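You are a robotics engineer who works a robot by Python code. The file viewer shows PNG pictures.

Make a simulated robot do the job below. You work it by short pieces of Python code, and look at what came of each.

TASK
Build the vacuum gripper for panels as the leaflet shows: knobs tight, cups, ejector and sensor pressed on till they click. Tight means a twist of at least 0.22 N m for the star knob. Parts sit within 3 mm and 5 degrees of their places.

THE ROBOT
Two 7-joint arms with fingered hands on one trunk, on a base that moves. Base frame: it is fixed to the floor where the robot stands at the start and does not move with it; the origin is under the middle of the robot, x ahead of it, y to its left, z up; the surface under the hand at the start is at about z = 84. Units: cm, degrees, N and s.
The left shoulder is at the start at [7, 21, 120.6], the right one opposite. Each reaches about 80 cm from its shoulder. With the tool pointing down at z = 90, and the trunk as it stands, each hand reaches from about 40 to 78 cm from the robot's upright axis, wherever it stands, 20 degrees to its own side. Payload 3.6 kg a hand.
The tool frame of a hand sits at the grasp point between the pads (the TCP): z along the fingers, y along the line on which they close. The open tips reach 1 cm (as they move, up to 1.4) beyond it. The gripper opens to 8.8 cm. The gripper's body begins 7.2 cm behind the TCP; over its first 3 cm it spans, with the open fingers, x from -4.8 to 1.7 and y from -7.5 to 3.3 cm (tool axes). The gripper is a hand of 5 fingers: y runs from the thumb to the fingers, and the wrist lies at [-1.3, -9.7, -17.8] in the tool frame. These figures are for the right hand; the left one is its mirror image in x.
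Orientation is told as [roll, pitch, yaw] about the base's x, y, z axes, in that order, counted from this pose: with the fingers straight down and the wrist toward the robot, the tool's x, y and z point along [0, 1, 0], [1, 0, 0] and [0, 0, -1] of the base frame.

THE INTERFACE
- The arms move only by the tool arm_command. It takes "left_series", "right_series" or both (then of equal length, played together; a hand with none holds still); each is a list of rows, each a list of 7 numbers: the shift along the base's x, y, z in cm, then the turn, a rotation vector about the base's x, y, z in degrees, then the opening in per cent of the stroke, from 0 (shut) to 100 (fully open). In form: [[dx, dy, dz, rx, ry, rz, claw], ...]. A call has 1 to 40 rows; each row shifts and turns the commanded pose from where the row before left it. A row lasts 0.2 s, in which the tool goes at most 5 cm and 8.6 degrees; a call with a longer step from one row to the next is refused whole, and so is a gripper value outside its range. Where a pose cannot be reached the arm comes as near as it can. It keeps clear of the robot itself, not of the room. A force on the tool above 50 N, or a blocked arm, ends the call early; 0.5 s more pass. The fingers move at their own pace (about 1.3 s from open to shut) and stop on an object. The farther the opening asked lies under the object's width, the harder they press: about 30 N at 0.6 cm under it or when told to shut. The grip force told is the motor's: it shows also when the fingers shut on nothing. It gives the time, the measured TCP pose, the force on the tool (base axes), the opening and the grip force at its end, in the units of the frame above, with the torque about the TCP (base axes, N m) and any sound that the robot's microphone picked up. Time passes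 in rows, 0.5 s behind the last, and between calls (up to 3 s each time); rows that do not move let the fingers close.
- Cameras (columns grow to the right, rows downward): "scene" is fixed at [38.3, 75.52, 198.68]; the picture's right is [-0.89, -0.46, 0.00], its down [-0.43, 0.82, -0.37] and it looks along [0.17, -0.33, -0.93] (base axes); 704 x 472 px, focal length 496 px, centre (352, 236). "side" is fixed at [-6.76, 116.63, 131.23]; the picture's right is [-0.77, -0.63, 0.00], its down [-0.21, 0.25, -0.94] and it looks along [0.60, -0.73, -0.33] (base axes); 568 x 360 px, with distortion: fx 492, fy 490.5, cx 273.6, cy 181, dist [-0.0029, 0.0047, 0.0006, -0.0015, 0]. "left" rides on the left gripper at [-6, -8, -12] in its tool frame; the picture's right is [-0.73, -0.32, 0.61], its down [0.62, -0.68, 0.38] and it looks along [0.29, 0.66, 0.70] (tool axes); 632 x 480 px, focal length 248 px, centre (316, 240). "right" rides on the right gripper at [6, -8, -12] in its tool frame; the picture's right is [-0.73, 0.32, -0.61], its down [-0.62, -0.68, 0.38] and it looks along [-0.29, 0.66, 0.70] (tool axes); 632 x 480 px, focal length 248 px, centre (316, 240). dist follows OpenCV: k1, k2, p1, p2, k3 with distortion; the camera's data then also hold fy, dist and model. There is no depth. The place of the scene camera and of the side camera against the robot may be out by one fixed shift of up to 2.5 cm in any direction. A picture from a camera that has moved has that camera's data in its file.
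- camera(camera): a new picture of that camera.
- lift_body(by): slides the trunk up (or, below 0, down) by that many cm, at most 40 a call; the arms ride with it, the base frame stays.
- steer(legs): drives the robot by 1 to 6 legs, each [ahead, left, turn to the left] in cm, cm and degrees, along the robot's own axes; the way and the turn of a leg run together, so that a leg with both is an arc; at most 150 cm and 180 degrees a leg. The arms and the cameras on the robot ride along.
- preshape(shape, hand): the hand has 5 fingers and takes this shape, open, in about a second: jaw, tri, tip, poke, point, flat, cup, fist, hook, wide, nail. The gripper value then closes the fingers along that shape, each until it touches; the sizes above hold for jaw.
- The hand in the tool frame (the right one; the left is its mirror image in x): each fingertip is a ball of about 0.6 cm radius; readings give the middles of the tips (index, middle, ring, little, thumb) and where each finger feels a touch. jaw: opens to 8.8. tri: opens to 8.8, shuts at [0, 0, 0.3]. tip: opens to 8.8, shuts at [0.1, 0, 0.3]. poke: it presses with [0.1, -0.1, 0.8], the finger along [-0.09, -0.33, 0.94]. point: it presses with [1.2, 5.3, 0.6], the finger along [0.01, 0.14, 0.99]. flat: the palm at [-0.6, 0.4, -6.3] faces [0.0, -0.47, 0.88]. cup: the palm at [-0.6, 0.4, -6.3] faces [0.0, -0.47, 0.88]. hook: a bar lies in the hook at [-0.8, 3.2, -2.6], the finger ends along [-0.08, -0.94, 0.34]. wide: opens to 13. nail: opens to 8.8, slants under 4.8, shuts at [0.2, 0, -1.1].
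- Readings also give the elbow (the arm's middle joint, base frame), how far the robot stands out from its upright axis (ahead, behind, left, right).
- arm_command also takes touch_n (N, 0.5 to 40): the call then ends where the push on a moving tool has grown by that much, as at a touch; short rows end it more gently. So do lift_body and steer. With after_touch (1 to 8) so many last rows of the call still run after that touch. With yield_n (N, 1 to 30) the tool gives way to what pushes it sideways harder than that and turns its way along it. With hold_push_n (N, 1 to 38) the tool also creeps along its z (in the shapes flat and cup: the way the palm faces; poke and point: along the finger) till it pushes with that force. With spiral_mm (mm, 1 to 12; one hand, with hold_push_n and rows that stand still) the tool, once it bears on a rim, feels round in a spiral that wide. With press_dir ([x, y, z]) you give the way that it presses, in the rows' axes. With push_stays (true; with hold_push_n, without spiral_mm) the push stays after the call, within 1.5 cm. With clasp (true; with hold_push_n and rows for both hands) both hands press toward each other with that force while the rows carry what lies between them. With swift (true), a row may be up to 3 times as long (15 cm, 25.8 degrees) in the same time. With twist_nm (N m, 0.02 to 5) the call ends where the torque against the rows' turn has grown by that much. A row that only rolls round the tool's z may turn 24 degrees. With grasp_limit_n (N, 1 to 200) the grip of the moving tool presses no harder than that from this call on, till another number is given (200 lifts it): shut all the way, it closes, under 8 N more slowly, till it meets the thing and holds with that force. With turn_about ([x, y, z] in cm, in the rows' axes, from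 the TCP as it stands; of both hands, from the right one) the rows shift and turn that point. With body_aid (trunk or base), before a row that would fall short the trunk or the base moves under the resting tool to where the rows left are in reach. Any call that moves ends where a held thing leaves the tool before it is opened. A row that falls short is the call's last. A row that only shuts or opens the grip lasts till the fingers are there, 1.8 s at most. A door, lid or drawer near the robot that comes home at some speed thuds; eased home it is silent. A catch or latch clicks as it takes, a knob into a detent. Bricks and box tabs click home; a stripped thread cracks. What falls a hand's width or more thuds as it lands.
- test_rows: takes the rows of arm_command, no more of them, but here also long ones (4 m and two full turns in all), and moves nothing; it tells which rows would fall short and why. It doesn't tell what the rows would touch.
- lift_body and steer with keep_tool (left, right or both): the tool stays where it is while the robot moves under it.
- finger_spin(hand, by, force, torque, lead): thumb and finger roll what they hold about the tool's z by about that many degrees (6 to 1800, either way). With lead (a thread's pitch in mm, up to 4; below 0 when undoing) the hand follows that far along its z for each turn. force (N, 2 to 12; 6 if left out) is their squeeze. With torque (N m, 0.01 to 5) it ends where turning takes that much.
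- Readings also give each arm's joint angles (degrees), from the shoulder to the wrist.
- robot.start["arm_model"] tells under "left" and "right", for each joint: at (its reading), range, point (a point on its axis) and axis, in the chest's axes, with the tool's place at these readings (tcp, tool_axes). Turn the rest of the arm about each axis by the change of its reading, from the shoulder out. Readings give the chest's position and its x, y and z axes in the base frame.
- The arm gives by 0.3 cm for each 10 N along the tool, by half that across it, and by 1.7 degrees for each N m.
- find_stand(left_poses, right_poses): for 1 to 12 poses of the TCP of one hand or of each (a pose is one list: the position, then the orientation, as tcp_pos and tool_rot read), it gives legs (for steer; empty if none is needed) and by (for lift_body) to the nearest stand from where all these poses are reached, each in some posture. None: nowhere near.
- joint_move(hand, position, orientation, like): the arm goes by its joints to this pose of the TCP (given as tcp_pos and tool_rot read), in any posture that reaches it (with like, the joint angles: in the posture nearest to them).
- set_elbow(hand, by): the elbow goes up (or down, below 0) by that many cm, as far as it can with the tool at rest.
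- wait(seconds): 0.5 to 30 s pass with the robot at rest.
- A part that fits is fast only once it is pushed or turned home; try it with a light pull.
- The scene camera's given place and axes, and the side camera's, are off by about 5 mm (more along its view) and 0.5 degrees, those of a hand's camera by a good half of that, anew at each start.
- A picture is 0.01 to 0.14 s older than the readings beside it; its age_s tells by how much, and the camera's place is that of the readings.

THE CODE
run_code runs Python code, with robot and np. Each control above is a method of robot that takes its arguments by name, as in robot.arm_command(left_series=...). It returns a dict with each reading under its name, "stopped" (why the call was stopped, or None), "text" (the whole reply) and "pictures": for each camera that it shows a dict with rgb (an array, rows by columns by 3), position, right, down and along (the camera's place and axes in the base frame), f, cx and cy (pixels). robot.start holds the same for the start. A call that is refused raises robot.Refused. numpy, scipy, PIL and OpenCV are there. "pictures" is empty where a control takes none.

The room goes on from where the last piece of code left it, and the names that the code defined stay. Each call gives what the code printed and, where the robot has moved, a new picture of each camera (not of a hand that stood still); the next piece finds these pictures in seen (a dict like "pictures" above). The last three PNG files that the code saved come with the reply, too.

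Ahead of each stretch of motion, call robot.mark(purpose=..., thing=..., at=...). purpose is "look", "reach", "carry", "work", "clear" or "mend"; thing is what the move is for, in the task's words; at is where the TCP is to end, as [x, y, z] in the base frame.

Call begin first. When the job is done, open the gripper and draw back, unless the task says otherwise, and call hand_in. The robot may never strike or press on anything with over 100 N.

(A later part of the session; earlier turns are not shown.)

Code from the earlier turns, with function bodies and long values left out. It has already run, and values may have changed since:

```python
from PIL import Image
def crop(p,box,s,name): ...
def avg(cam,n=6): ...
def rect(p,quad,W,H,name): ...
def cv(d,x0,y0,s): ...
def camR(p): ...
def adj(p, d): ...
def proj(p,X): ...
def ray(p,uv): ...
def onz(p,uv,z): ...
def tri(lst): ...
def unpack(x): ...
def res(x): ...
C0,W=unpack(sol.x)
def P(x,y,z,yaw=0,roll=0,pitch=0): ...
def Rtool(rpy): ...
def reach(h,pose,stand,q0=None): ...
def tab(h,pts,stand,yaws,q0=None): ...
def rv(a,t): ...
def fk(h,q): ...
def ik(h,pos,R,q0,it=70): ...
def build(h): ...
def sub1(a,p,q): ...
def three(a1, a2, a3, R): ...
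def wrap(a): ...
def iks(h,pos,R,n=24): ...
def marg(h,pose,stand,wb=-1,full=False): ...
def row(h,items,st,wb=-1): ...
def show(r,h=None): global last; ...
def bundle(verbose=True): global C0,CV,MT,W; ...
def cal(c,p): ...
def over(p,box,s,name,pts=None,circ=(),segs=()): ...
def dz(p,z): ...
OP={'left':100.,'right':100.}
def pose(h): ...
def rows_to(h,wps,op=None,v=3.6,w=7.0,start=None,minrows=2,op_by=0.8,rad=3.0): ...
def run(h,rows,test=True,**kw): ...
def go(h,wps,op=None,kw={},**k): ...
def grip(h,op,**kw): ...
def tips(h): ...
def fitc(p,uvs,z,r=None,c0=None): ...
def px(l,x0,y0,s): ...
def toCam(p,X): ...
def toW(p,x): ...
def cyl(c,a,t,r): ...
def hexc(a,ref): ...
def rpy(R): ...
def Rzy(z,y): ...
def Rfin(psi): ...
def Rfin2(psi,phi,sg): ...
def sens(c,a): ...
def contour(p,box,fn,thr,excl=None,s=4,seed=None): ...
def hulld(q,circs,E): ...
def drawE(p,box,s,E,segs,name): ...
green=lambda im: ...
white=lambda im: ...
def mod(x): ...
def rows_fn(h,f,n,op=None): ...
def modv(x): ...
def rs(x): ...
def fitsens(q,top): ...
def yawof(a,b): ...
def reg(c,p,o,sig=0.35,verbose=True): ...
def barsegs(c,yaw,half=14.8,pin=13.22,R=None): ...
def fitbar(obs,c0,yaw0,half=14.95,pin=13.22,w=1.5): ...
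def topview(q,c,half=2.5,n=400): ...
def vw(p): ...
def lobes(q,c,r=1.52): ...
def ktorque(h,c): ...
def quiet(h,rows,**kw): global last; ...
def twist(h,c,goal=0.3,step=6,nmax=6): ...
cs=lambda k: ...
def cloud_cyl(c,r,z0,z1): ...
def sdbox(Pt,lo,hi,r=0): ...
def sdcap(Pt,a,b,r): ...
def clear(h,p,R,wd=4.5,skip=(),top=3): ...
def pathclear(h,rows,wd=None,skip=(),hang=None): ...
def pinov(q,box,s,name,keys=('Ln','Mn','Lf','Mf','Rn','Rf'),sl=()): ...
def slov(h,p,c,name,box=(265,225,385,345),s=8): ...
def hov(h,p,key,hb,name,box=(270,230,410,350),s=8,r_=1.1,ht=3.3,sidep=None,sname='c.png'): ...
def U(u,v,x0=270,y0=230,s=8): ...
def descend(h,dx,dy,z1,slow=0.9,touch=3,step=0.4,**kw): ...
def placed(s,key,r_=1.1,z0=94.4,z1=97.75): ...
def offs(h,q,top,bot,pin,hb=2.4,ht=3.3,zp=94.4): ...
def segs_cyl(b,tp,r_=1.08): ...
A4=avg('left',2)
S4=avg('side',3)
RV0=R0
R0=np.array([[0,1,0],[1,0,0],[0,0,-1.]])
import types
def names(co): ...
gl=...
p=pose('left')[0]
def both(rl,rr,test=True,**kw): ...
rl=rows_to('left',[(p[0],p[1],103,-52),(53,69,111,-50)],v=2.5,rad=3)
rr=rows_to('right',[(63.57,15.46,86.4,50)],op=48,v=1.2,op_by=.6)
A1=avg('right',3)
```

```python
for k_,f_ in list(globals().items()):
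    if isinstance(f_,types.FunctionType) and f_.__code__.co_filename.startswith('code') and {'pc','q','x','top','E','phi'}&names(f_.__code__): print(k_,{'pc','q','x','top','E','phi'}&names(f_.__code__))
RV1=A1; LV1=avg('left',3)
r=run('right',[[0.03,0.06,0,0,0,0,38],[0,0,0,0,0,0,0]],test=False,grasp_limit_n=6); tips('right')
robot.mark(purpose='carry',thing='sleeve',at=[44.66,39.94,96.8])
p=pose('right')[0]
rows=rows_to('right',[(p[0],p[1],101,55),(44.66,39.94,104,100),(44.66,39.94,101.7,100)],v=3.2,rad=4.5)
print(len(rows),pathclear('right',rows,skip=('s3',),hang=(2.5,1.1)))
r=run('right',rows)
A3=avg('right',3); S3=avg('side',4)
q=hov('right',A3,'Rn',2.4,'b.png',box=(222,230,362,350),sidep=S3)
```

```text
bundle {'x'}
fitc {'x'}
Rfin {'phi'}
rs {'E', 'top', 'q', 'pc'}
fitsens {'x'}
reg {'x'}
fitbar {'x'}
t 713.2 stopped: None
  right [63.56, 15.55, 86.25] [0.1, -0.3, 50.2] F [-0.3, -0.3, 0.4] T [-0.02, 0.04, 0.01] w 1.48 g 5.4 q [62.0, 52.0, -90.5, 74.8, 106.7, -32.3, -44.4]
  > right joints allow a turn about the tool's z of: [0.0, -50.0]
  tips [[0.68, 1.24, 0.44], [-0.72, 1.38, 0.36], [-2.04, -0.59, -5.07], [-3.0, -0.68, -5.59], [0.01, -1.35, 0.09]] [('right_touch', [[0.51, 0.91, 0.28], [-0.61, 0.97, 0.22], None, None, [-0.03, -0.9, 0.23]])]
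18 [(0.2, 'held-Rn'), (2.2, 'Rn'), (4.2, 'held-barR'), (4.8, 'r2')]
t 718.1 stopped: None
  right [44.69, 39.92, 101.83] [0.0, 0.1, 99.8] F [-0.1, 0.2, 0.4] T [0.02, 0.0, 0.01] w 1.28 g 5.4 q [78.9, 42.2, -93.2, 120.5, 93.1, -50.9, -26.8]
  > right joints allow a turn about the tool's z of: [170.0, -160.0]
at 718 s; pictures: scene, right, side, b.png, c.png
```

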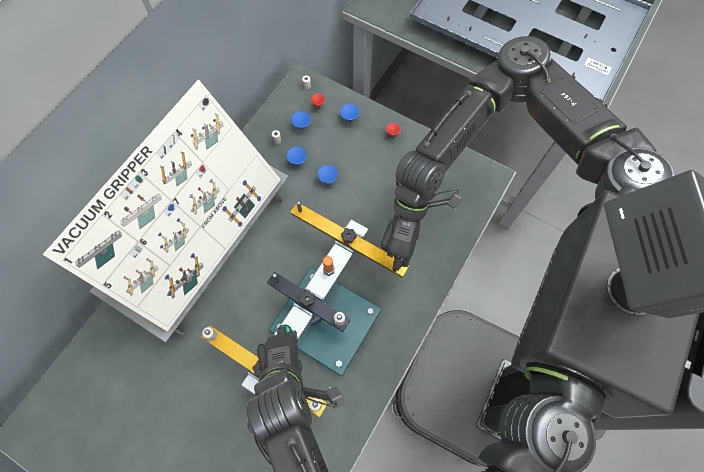

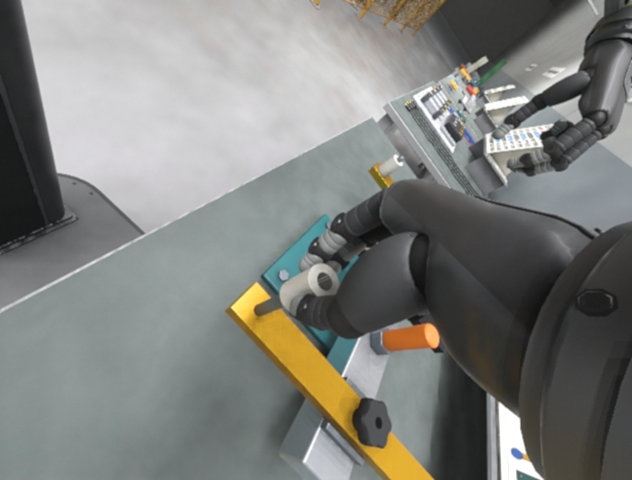

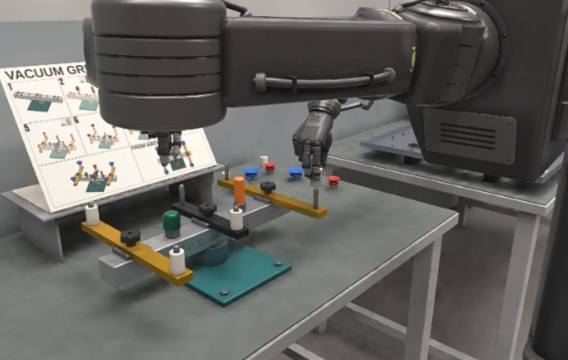

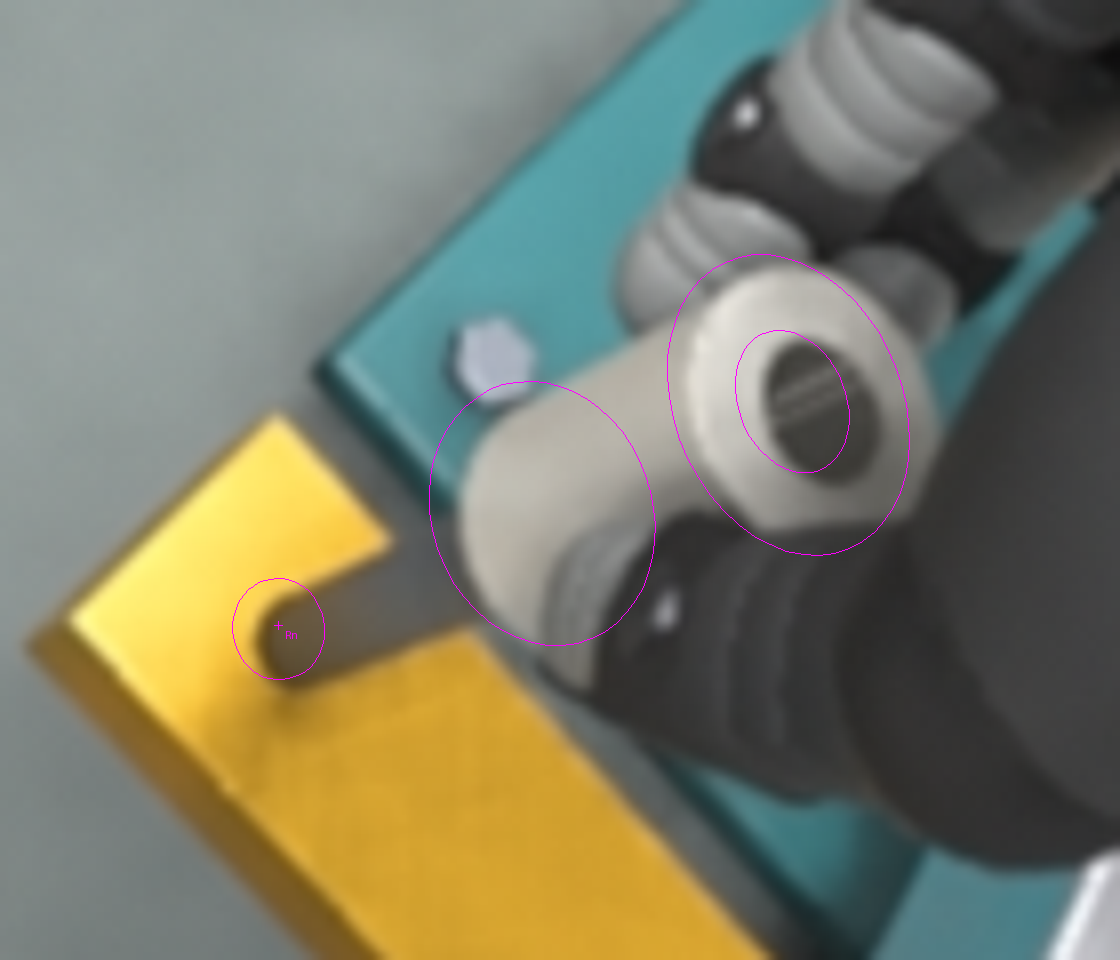

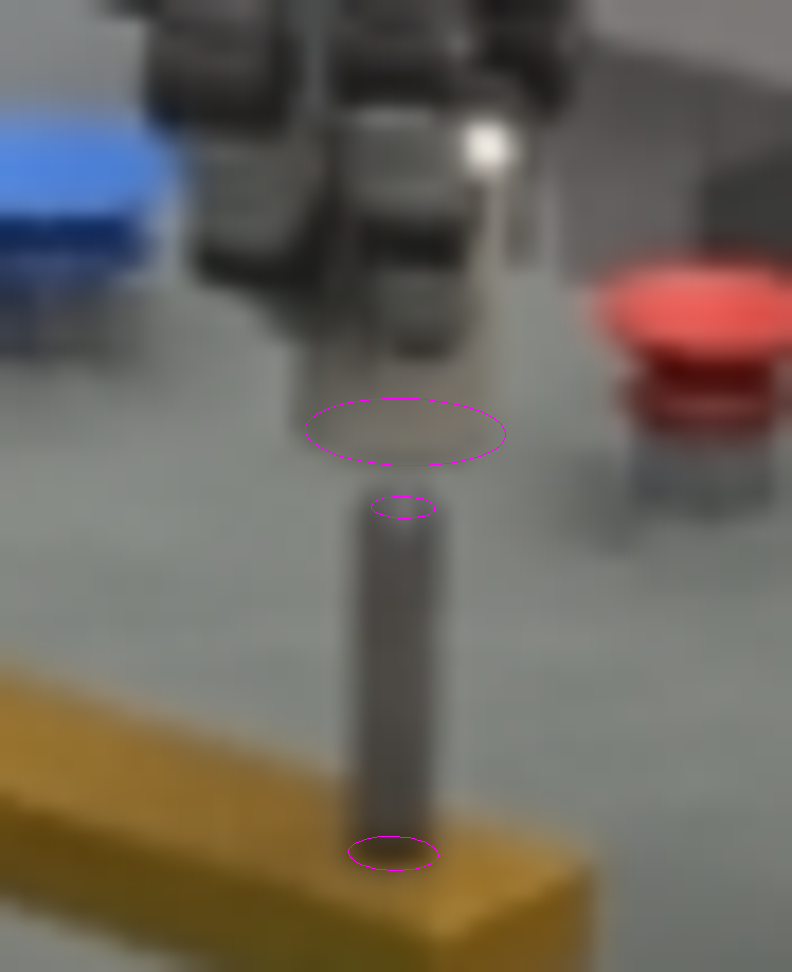

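```python
def offs(h,q,top,bot,pin,hb=2.4,ht=3.3,zp=94.4):
    x0=270 if h=='left' else 222
    t=pose(h)[0]; a=onz(q,U(*top,x0=x0),t[2]-hb+ht); b=onz(q,U(*bot,x0=x0),t[2]-hb); c=onz(q,U(*pin,x0=x0),zp)
    print('top',a-t,'bot',b-t,'pin',c,'corr(top,bot)',(c-a)[:2],(c-b)[:2]); return (c-(0.2*a+0.8*b))[:2],c
d,c=offs('right',q,(821,413),(574,535),(300,643),hb=2.35); print(d)
n_=np.array([0.83,0.56]); d=d+0.5*(-0.15-d@n_)*n_; print(d)
assert np.linalg.norm(d)<0.4
r=descend('right',d[0],d[1],96.7,slow=1.1)
A4=avg('right',2); S4=avg('side',3); q=hov('right',A4,'Rn',2.4,'b.png',box=(222,230,362,350),sidep=S4)
```

```text
top [0.21 0.07 0.95] bot [ 0.3  -0.01 -2.35] pin [44.95 39.96 94.4 ] corr(top,bot) [ 0.05 -0.03] [-0.04  0.05]
[-0.03  0.04]
[-0.09 -0.01]
t 722.2 stopped: None
  right [44.71, 39.95, 96.8] [0.0, 0.0, 99.8] F [-0.1, -0.6, 0.7] T [0.03, 0.04, -0.02] w 1.28 g 5.8 q [75.2, 41.0, -97.7, 117.3, 89.2, -46.2, -29.3]
  > right joints allow a turn about the tool's z of: [70.0, -160.0]
at 722 s; pictures: scene, right, side, b.png, c.png
```

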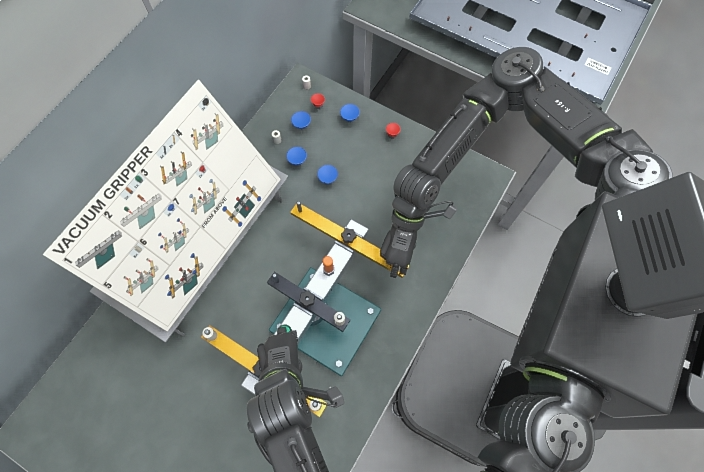

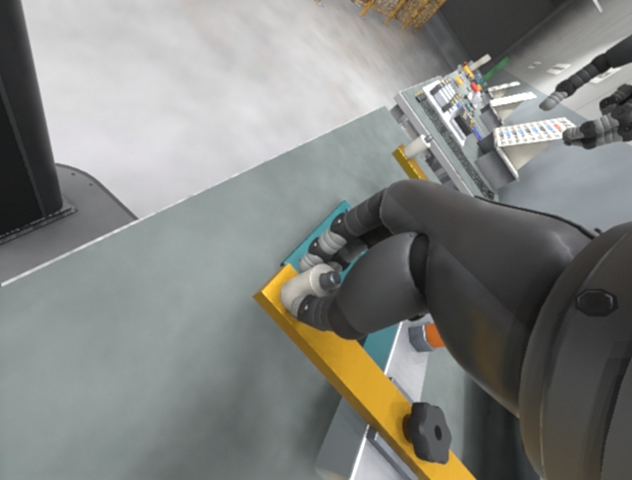

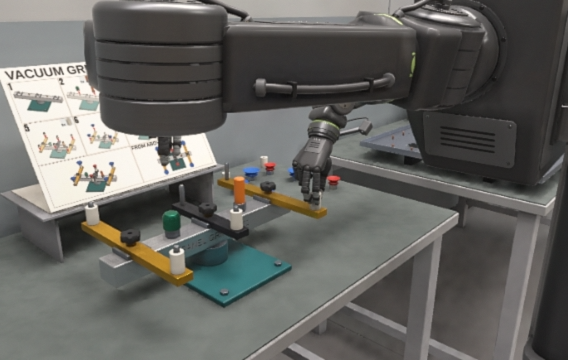

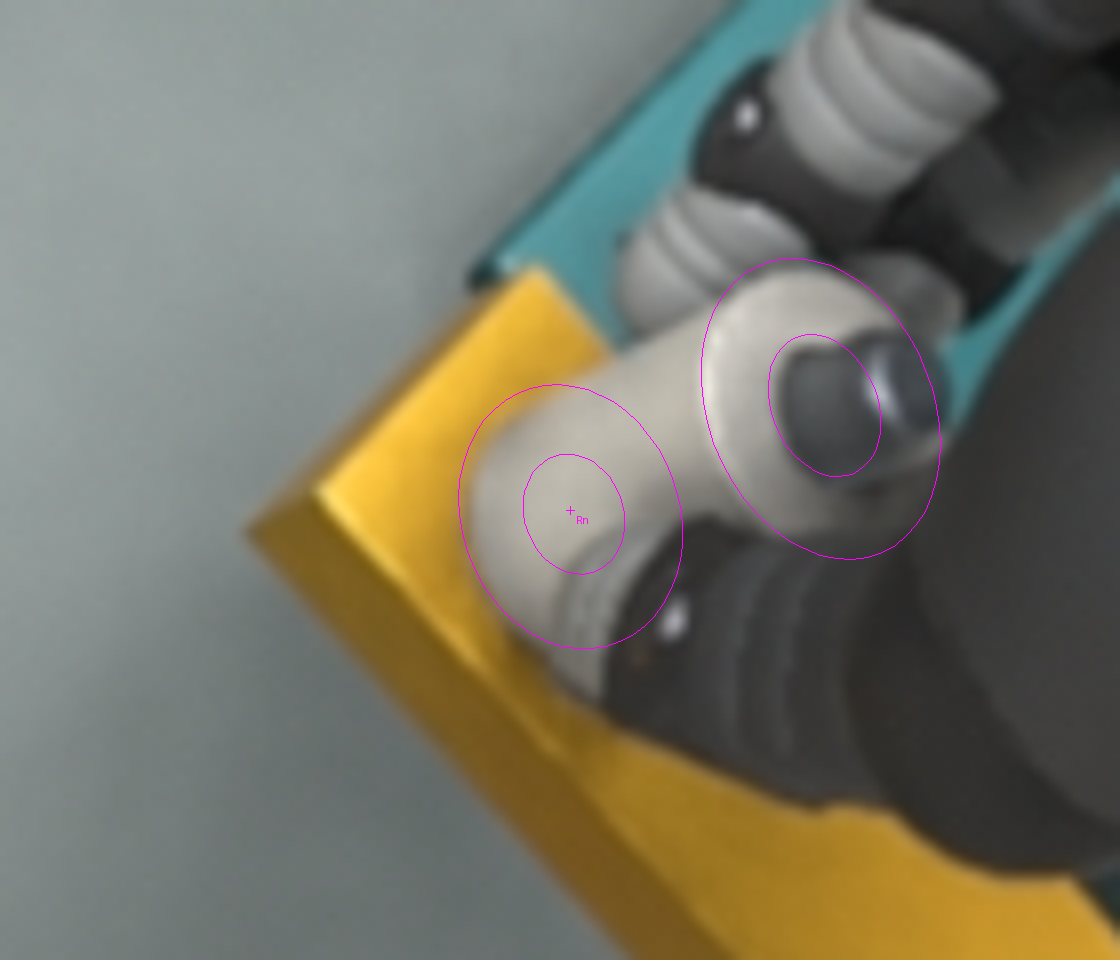

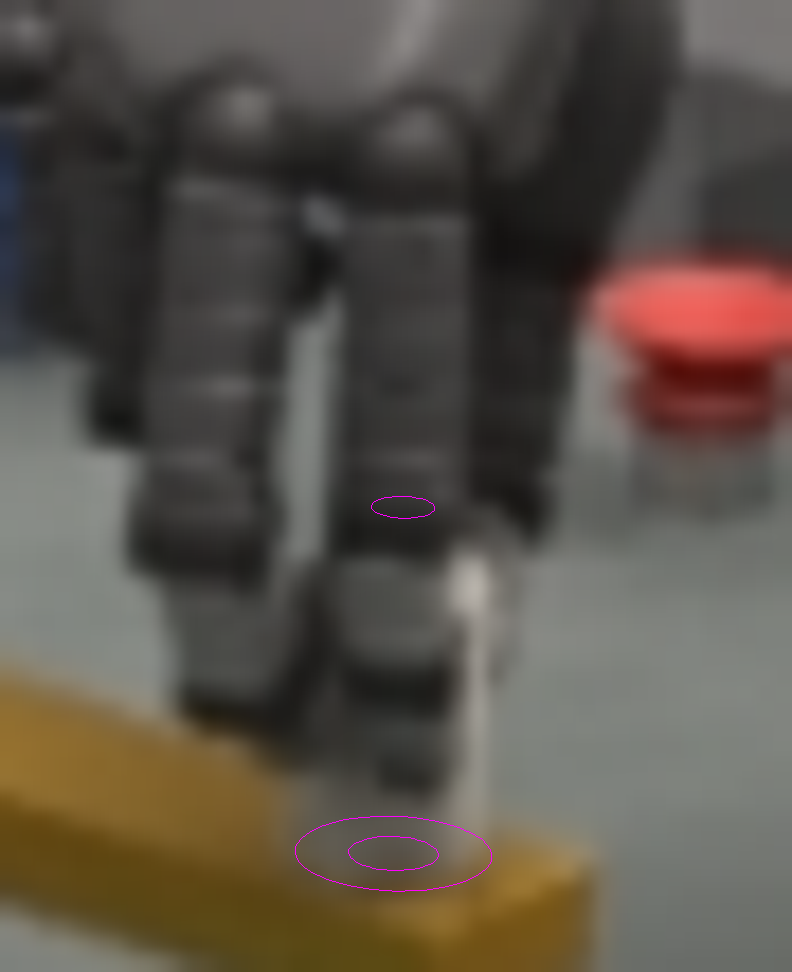

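```python
W['Rn']=np.array([44.78,39.95,98.54]); placed('s3','Rn')
sc=dict(C0['scene']); sd=dict(C0['side'])
print('table edge',onz(sc,(515,171),84),onz(sc,(440,315),84),onz(sc,(362,471),84))
def ony(q,uv,y):
    a=onz(q,uv,0.); o=q['position']; return o+(a-o)*(y-o[1])/(a[1]-o[1])
for y in (48,50,52): print('col',ony(sd,(548,200),y),ony(sd,(530,355),y))
print('chest low front corner',tri([(sd,(424,163)),(sc,(515,365))]))
for y in (30,34,54,58): print('chest',y,ony(sd,(424,163),y),ony(sd,(548,183),y))
ZP=dict(s=86.4,b=86.3,r=86.3)
def I(n,ys,z=None): 
    p=W[n]; return (n,(p[0],p[1],z or 86.3),ys)
for stn in [(22,38,0,0),(22,38,0,3),(22,38,0,-3),(20,35,0,0),(19,34,10,0),(17,34,15,0),(15,38,0,0),(15,38,0,4),(16,36,0,2),(13,36,0,0)]:
    print(stn)
    print('  R',row('right',[I('s1',[-10,0,10]),I('s2',[10,20,30]),I('b2',[10,20,30]),I('b1',[0,20,40]),I('r1',[0,10,20]),I('r2',[20,40,60]),I('Rf',[30,50,70],103),I('Mf',[50,65,80],104),I('Rn',[90,105,120,135],104),I('Mn',[80,95,110],104)],stn))
    print('  L',row('left',[I('b3',[-25,-35,-45]),I('b4',[-35,-50,-65]),I('Lf',[-20,-40],104),I('Ln',[-60,-80,-100],104),I('Mn',[-90,-110,-130],104),I('Rn',[-90,-110,-130],104),I('Mf',[-50,-70],104)],stn))
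```

```text
table edge [29.83 -1.92 84.  ] [31.68 42.64 84.  ] [32.67 80.85 84.  ]
col [  3.22  48.   108.86] [ 1.71 48.   85.27]
col [  2.94  50.   109.54] [ 1.46 50.   86.64]
col [  2.65  52.   110.23] [ 1.22 52.   88.01]
chest low front corner [ 18.34  52.52 112.09]
chest 30 [ 27.23  30.   104.95] [  6.29  30.   105.56]
chest 34 [ 25.66  34.   106.21] [  5.69  34.   106.8 ]
chest 54 [ 17.83  54.   112.53] [  2.7   54.   112.98]
chest 58 [ 16.26  58.   113.8 ] [  2.1   58.   114.21]
(22, 38, 0, 0)
  R s1 36@-10 | s2 45@20 | b2 46@20 | b1 46@20 | r1 46@10 | r2 40@60 | Rf 36@70 | Mf 27@80 | Rn 11@135 | Mn 24@95
  L b3 13@-45 | b4 28@-65 | Lf 29@-20 | Ln 8@-60 | Mn 8@-130 | Rn 4@-130 | Mf 28@-70
(22, 38, 0, 3)
  R s1 27@-10 | s2 47@20 | b2 49@20 | b1 48@40 | r1 49@10 | r2 44@60 | Rf 39@70 | Mf 27@65 | Rn 11@135 | Mn 24@95
  L b3 11@-35 | b4 27@-50 | Lf 31@-20 | Ln 8@-80 | Mn 11@-130 | Rn 4@-130 | Mf 28@-70
(22, 38, 0, -3)
  R s1 42@-10 | s2 42@30 | b2 43@20 | b1 45@20 | r1 43@20 | r2 34@60 | Rf 35@70 | Mf 26@65 | Rn 11@135 | Mn 25@95
  L b3 16@-45 | b4 29@-65 | Lf 27@-20 | Ln 8@-60 | Mn 7@-110 | Rn 5@-130 | Mf 28@-70
(20, 35, 0, 0)
  R s1 25@-10 | s2 44@20 | b2 45@20 | b1 47@40 | r1 45@20 | r2 39@60 | Rf 35@70 | Mf 20@65 | Rn 18@135 | Mn 20@95
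  L b3 16@-35 | b4 32@-50 | Lf 28@-20 | Ln 11@-60 | Mn 12@-110 | Rn 6@-130 | Mf 26@-70
(19, 34, 10, 0)
  R s1 44@-10 | s2 45@30 | b2 46@30 | b1 49@40 | r1 47@20 | r2 33@60 | Rf 35@70 | Mf 32@80 | Rn 13@135 | Mn 29@95
  L b3 -99@-25 | b4 18@-50 | Lf 33@-20 | Ln 11@-60 | Mn 17@-110 | Rn 15@-130 | Mf 32@-50
(17, 34, 15, 0)
  R s1 41@-10 | s2 45@30 | b2 46@20 | b1 49@20 | r1 46@20 | r2 27@40 | Rf 34@70 | Mf 37@80 | Rn 12@135 | Mn 36@95
  L b3 -99@-25 | b4 7@-35 | Lf 34@-20 | Ln 8@-60 | Mn 22@-90 | Rn 23@-130 | Mf 34@-50
(15, 38, 0, 0)
  R s1 -99@-10 | s2 -99@10 | b2 35@10 | b1 47@20 | r1 35@0 | r2 46@40 | Rf 36@70 | Mf 23@65 | Rn 24@135 | Mn 26@80
  L b3 -99@-25 | b4 21@-50 | Lf 30@-40 | Ln 15@-60 | Mn 15@-90 | Rn 18@-130 | Mf 32@-50
(15, 38, 0, 4)
  R s1 -99@-10 | s2 -99@10 | b2 20@10 | b1 51@20 | r1 21@0 | r2 51@40 | Rf 37@50 | Mf 23@65 | Rn 25@135 | Mn 26@80
  L b3 -99@-25 | b4 18@-50 | Lf 36@-20 | Ln 10@-60 | Mn 19@-110 | Rn 18@-130 | Mf 34@-70
(16, 36, 0, 2)
  R s1 -99@-10 | s2 -99@10 | b2 39@10 | b1 50@20 | r1 41@0 | r2 44@40 | Rf 36@70 | Mf 20@65 | Rn 25@135 | Mn 22@80
  L b3 -99@-25 | b4 25@-50 | Lf 30@-40 | Ln 13@-60 | Mn 14@-90 | Rn 14@-130 | Mf 32@-50
(13, 36, 0, 0)
  R s1 -99@-10 | s2 -99@10 | b2 -99@10 | b1 47@20 | r1 16@0 | r2 46@40 | Rf 37@50 | Mf 17@50 | Rn 25@120 | Mn 22@80
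  L b3 -99@-25 | b4 22@-50 | Lf 33@-20 | Ln 14@-60 | Mn 20@-90 | Rn 21@-130 | Mf 30@-50
at 722 s; pictures: none, as the robot has not moved
```

```python
robot.mark(purpose='clear',thing='sleeve',at=[44.7,39.95,103])
r=grip('right',42)
p=pose('right')[0]
robot.mark(purpose='reach',thing='sleeve',at=[90.25,19.4,86.4])
rr=rows_to('right',[(p[0],p[1],104,98),(72,23,104.5,25)],op=48,v=3.0,rad=4)
rl=rows_to('left',[(51,80,113,-38)],v=1.0)
print(len(rr),len(rl),pathclear('right',rr),pathclear('left',rl))
r=both(rl,rr)
r=robot.steer(legs=[[13.4,-4.9,0]]); show(r); print(r['robot x, y, heading'])
r=robot.lift_body(by=-7); show(r); print(r['robot x, y, heading'],r['chest position'])
RV2=avg('right',3); LV2=avg('left',3)
Image.fromarray(RV2['rgb']).resize((1264,960),Image.BICUBIC).save('b.png')
```

```text
t 723.8 stopped: None
  right [44.62, 39.77, 96.6] [0.0, 0.1, 99.8] F [-0.3, 0.9, 0.8] T [0.02, -0.01, -0.04] w 3.5 g 0.0 q [75.1, 40.9, -97.7, 117.3, 89.0, -46.1, -29.2]
  > right joints allow a turn about the tool's z of: [70.0, -160.0]
16 15 [(0.6, 'Rn'), (1.9, 'barR'), (6.9, 'knobR'), (10.2, 'Rf')] [(12.0, 'Ln'), (12.8, 'se'), (14.1, 'knobL'), (17.0, 'barL')]
t 727.6 stopped: None
  left [50.9, 79.89, 113.14] [-0.2, 0.0, -37.7] F [0.0, 0.0, 0.6] T [0.0, -0.02, 0.03] w 3.64 g 0.0 q [102.2, 93.9, -94.4, 113.6, 104.4, -62.2, -20.1]
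  right [72.12, 23.04, 104.53] [-0.1, 0.3, 25.1] F [-0.4, 0.1, -0.1] T [-0.02, -0.01, 0.0] w 3.95 g 0.1 q [86.7, 43.3, -93.4, 81.5, 77.6, -48.6, 17.9]
  > left joints allow a turn about the tool's z of: [40.0, -60.0]
  > right joints allow a turn about the tool's z of: [100.0, -60.0]
t 729.8 stopped: None
  left [64.11, 74.98, 113.18] [0.0, 0.0, -37.6] F [0.0, 0.6, 0.3] T [0.04, 0.02, -0.01] w 3.64 g 0.0 q [102.2, 94.0, -94.4, 113.7, 104.4, -62.2, -20.1]
  right [85.48, 18.29, 104.58] [-0.2, 0.3, 25.2] F [0.0, -1.0, 0.2] T [-0.01, 0.01, 0.0] w 3.95 g 0.1 q [86.7, 43.3, -93.4, 81.6, 77.6, -48.6, 18.0]
[21.34, 36.86, 0.2]
t 731.4 stopped: None
  left [64.35, 75.1, 106.07] [-0.1, 0.0, -37.6] F [0.1, 0.2, -0.4] T [0.0, 0.01, 0.01] w 3.64 g 0.0 q [106.0, 94.0, -98.3, 113.7, 104.1, -62.2, -20.1]
  right [85.57, 18.26, 97.73] [-0.2, 0.3, 25.2] F [0.7, 0.3, 0.3] T [0.04, 0.0, -0.01] w 3.95 g 0.0 q [86.3, 43.2, -93.0, 81.5, 77.3, -48.7, 17.9]
[21.34, 36.86, 0.2] [21.69, 37.02, 120.31]
at 731 s; pictures: scene, right, left, side, b.png
```

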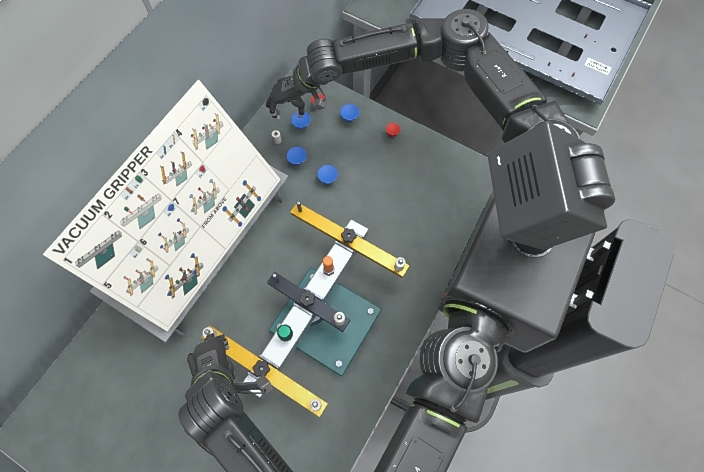

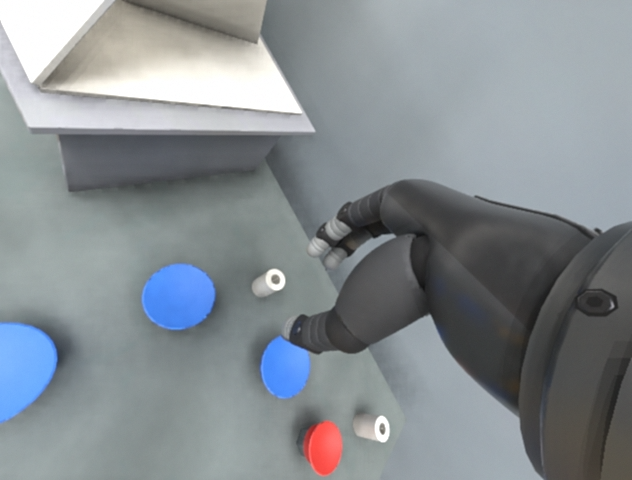

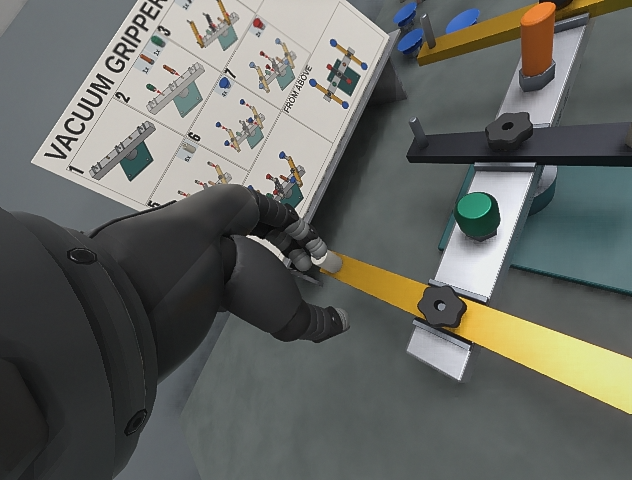

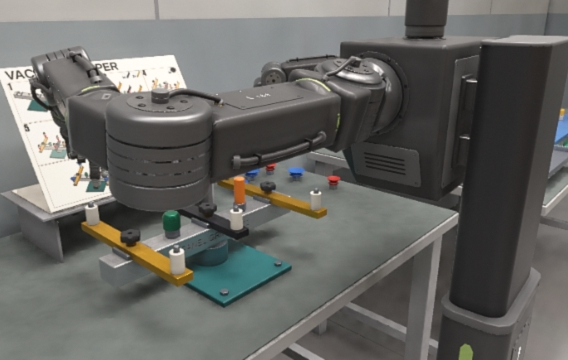

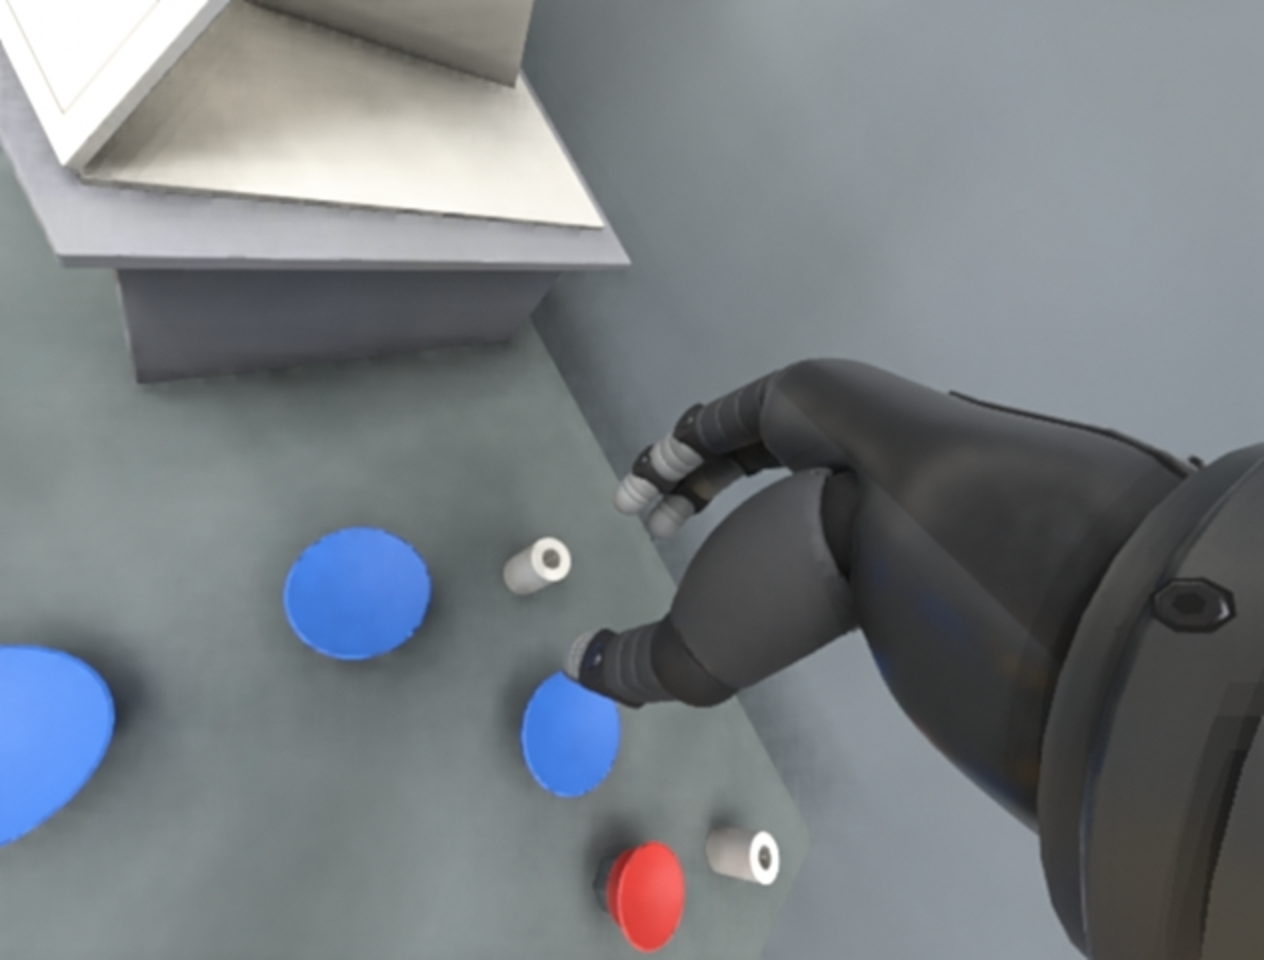

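```python
st=(21.34,36.86,0.2,0)
q=cal('right',RV2)
for k_,uv,z in [('s2',(551,560),87.3),('s1',(765,857),87.3),('b3',(358,593),87.15),('r1',(651,895),87.15),('b2',(571,733),87.15)]: print(k_,onz(q,(uv[0]/2,uv[1]/2),z),W[k_])
rows=rows_to('right',[(90.22,19.4,93,20),(90.22,19.4,86.4,20)],op=46,v=2.0,rad=2.5)
print(len(rows),pathclear('right',rows,skip=('s2',)))
assert np.linalg.norm(onz(q,(551/2,560/2),87.3)[:2]-W['s2'][:2])<0.5
r=run('right',rows)
A1=avg('right',3); RV3=A1; q=slov('right',A1,87.3,'a.png',box=(247,225,367,345)); tips('right')
```

```text
s2 [90.23 19.36 87.3 ] [90.25 19.4  87.39]
s1 [92.12 -0.12 87.3 ] [92.05  0.04 87.38]
b3 [81.91 22.41 87.15] [82.09 22.43 87.13]
r1 [85.81  4.41 87.15] [85.87  4.45 87.14]
b2 [86.48 12.21 87.15] [86.69 12.21 87.12]
10 [(2.4, 'b2'), (3.2, 'b3'), (3.7, 'wall')]
t 734.0 stopped: None
  right [90.21, 19.5, 86.26] [0.2, 0.0, 20.2] F [-0.5, 0.4, -0.4] T [0.01, -0.02, 0.02] w 3.93 g 0.1 q [75.1, 29.2, -94.5, 57.0, 76.5, -36.6, 14.3]
  > right joints allow a turn about the tool's z of: [80.0, -30.0]
  tips [[0.69, 2.68, 0.4], [-0.81, 2.62, 0.39], [-2.12, -0.58, -4.67], [-3.02, -0.67, -5.16], [-0.03, -2.71, 0.25]] []
at 734 s; pictures: scene, right, side, a.png
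```

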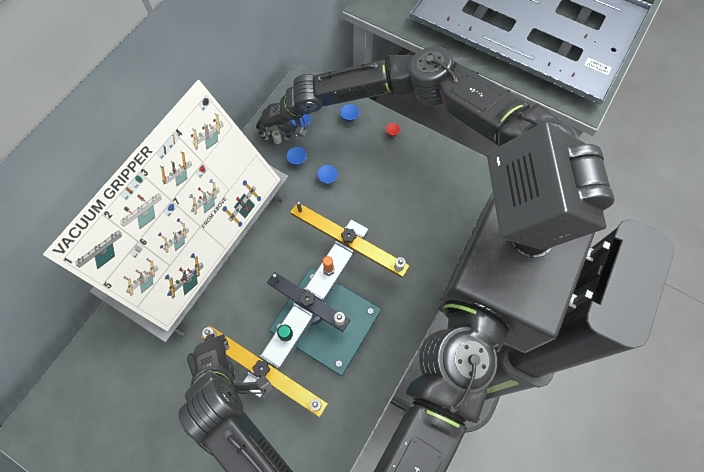

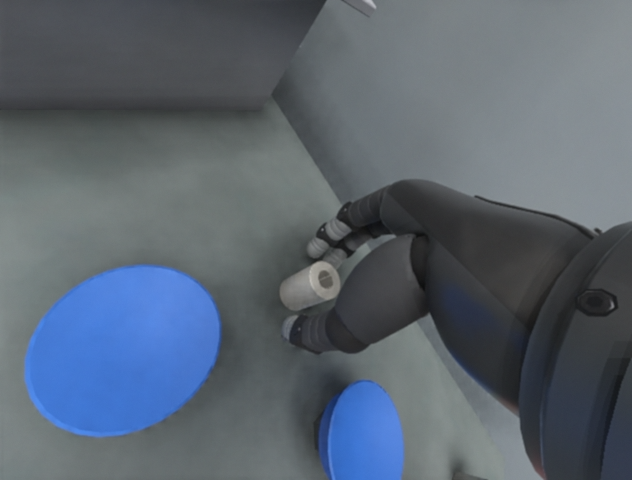

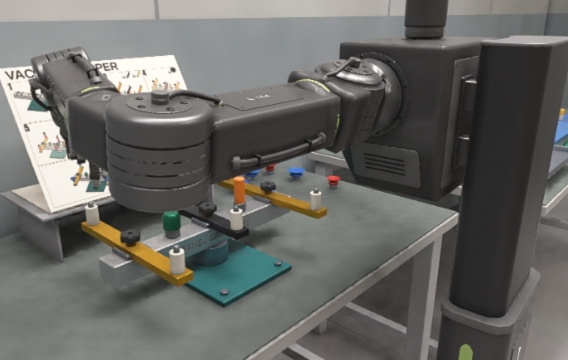

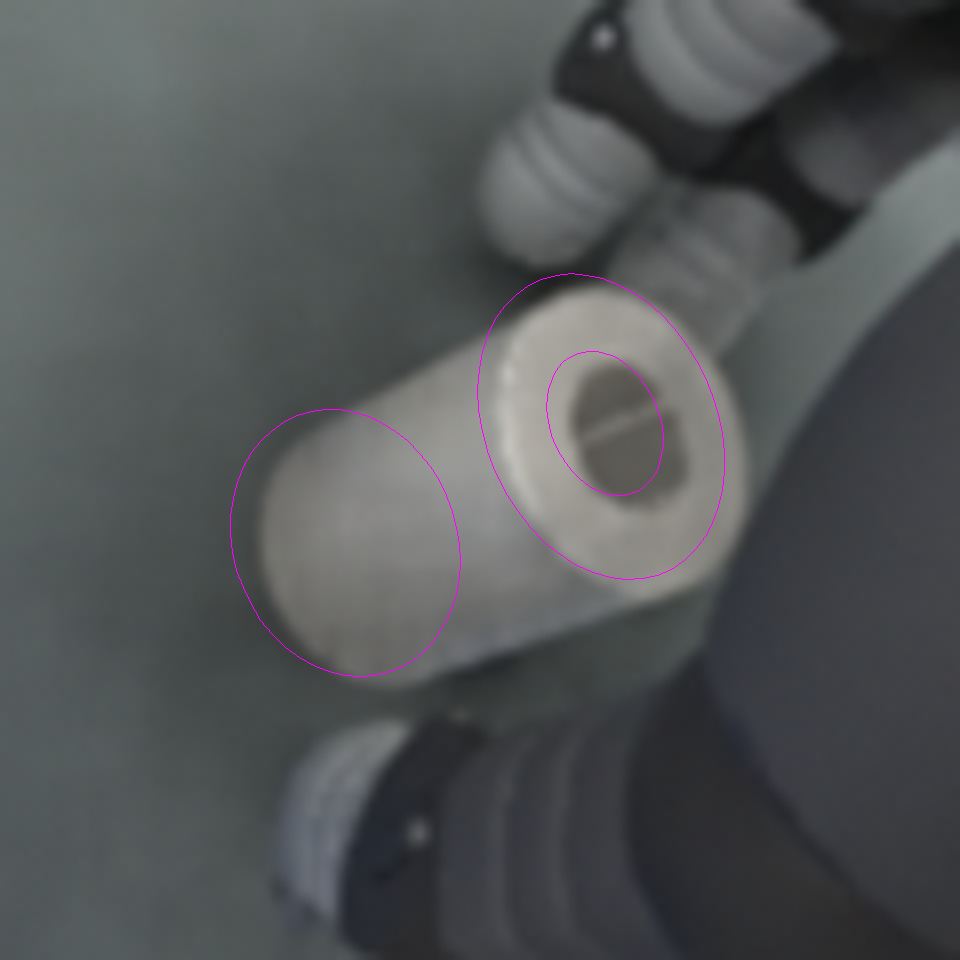

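```python
r=run('right',[[0.06,-0.02,0,0,0,0,38],[0,0,0,0,0,0,0]],test=False,grasp_limit_n=6); tips('right')
robot.mark(purpose='carry',thing='sleeve',at=[67.1,55.45,96.8])
W['Mf']=np.array([67.13,55.45,98.54])
p=pose('right')[0]
rows=rows_to('right',[(p[0],p[1],96,22),(69,27,104,48),(67.0,55.4,103.8,68),(67.0,55.4,101.7,68)],v=3.4,rad=6)
print(len(rows),pathclear('right',rows,skip=('s2',),hang=(2.5,1.1)))
assert pathclear('right',rows,skip=('s2','Mf'),hang=(2.5,1.1))[0][0]>1
r=run('right',rows)
A3=avg('right',3); S3=avg('side',4)
q=hov('right',A3,'Mf',2.35,'b.png',box=(222,230,362,350),sidep=S3)
```

```text
t 735.8 stopped: None
  right [90.32, 19.3, 86.28] [0.2, 0.0, 20.2] F [0.0, 1.1, 0.3] T [0.02, -0.01, -0.01] w 1.53 g 4.3 q [75.1, 29.1, -94.5, 56.7, 76.8, -36.5, 14.0]
  > right joints allow a turn about the tool's z of: [80.0, -30.0]
  tips [[0.74, 1.4, 0.41], [-0.83, 1.46, 0.26], [-2.11, -0.56, -4.88], [-3.05, -0.71, -5.37], [0.01, -1.47, 0.26]] [('right_touch', [[0.5, 0.87, 0.4], [-0.59, 0.96, 0.21], None, None, [-0.18, -0.93, 0.2]])]
21 [(0.1, 'held-Mf'), (2.3, 'Mf'), (2.9, 'b2'), (3.1, 'held-Rf')]
t 740.6 stopped: None
  right [66.92, 55.52, 101.65] [0.1, 0.1, 67.8] F [0.7, -0.3, 0.2] T [0.04, -0.02, 0.01] w 1.52 g 4.4 q [90.9, 3.7, -91.9, 89.4, 77.4, -53.2, 22.7]
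  > right joints allow a turn about the tool's z of: [80.0, -70.0]
at 741 s; pictures: scene, right, side, b.png, c.png
```

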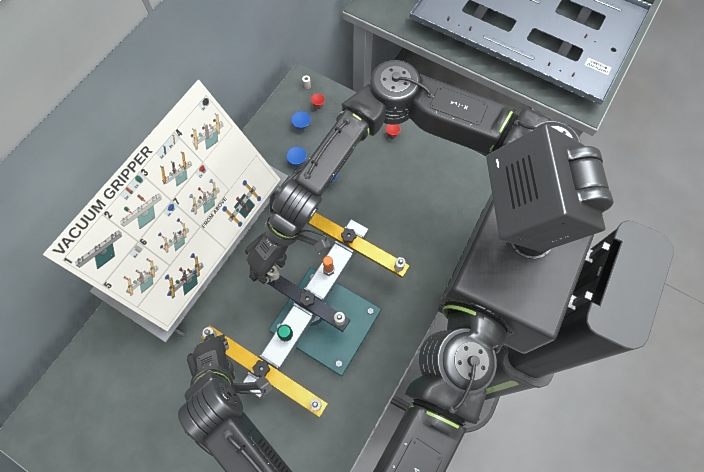

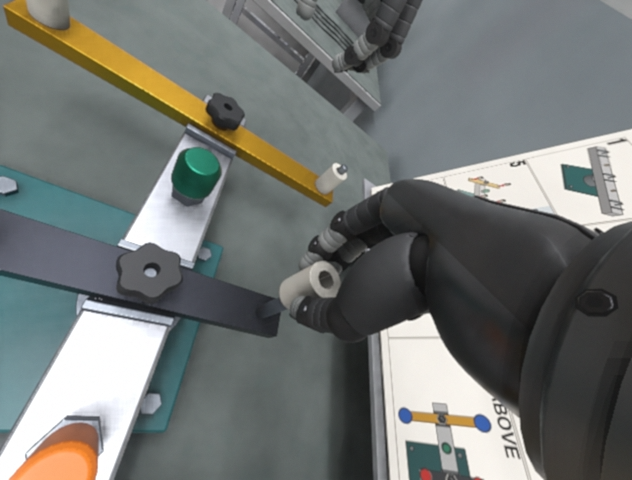

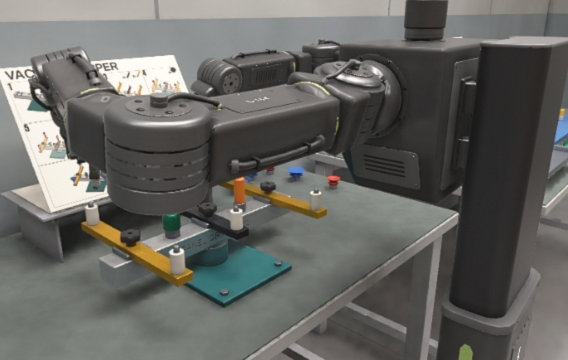

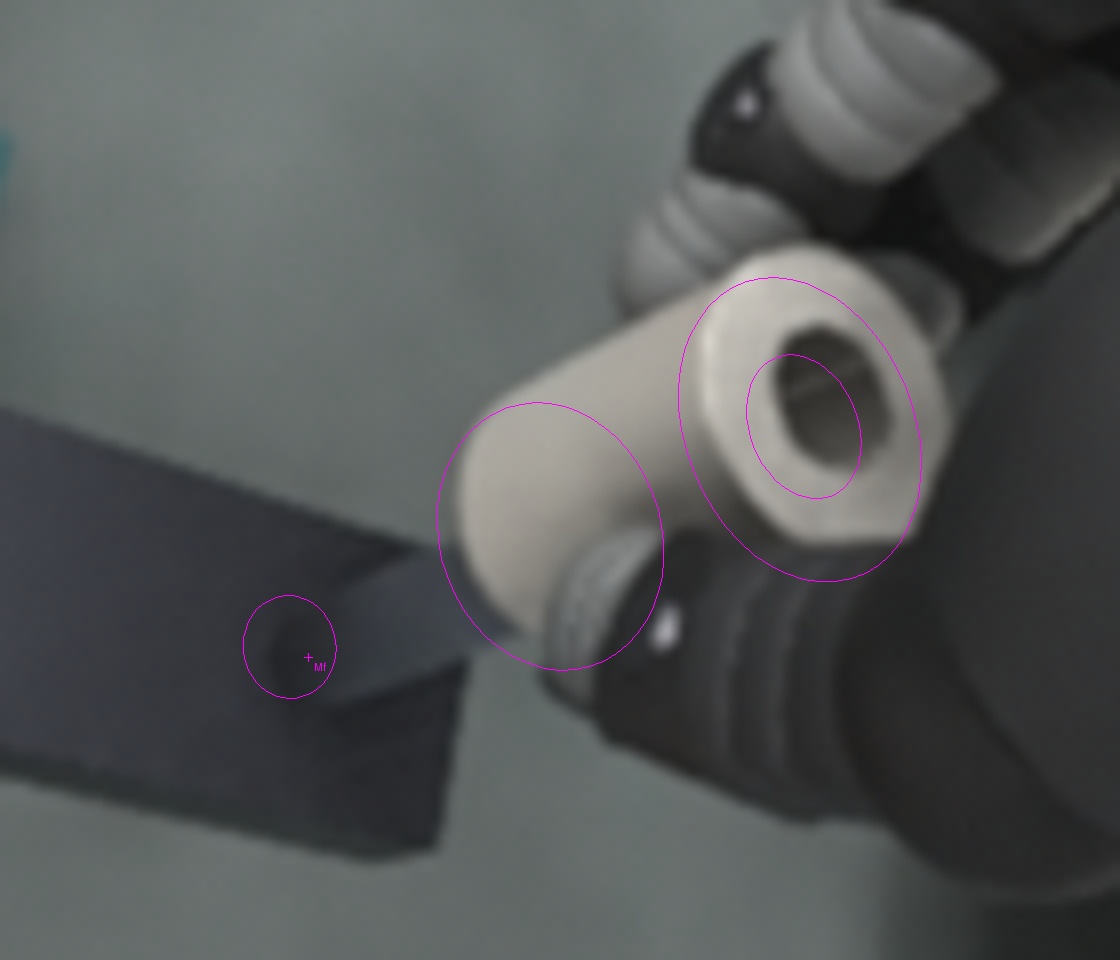

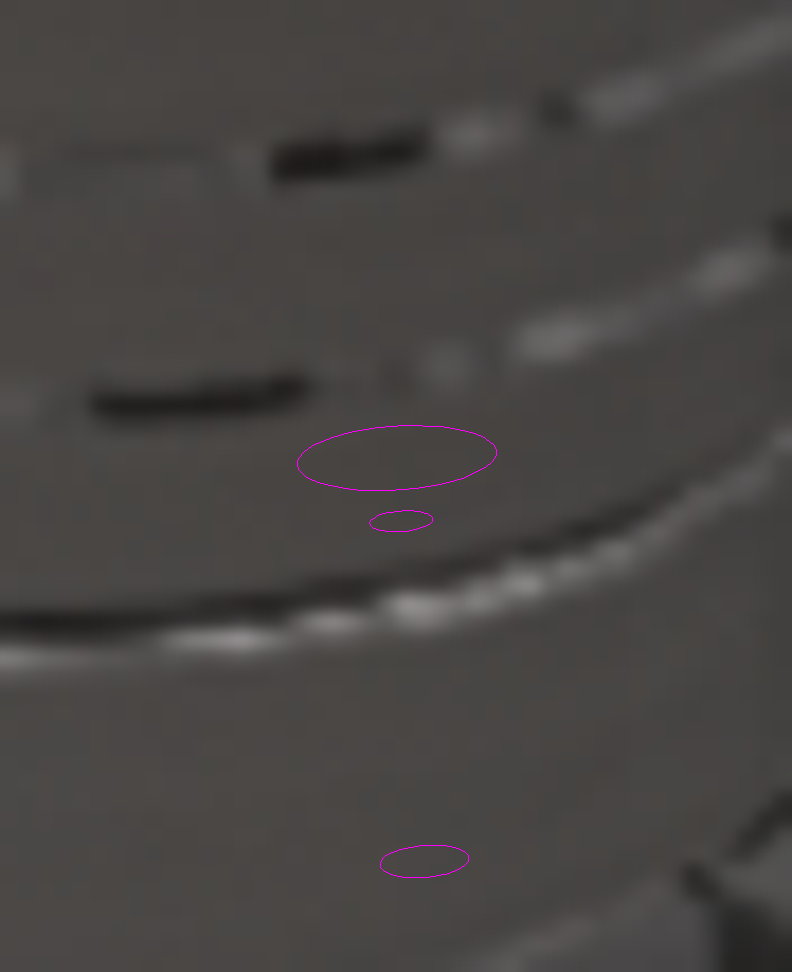

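```python
def gam(p,g=0.55):
    o=dict(p); o['rgb']=(255*(p['rgb']/255.)**g).astype(np.uint8); return o
L3=avg('left',3); ql=cal('left',L3)
t=pose('right')[0]
tp=onz(q,U(833,397,x0=222),t[2]+1.0); b=onz(q,U(572,520,x0=222),t[2]-2.3); c=onz(q,U(318,660,x0=222),94.4)
print(tp,b,c,(c-b)[:2],(c-tp)[:2])
sg=segs_cyl(b,tp)+[cyl(c,[0,0,1],0,.5),cyl(c,[0,0,1],3.9,.5)]
over(gam(q),(240,250,345,330),11,'a.png',segs=sg)
u=np.ravel(proj(ql,W['Mf'])).astype(int)
over(gam(ql,.7),(u[0]-45,u[1]-50,u[0]+35,u[1]+30),12,'b.png',segs=sg)
```

```text
[ 67.14  55.77 102.65] [67.05 55.64 99.35] [67.24 55.44 94.4 ] [ 0.19 -0.2 ] [ 0.1  -0.34]
at 741 s; pictures: a.png, b.png
```

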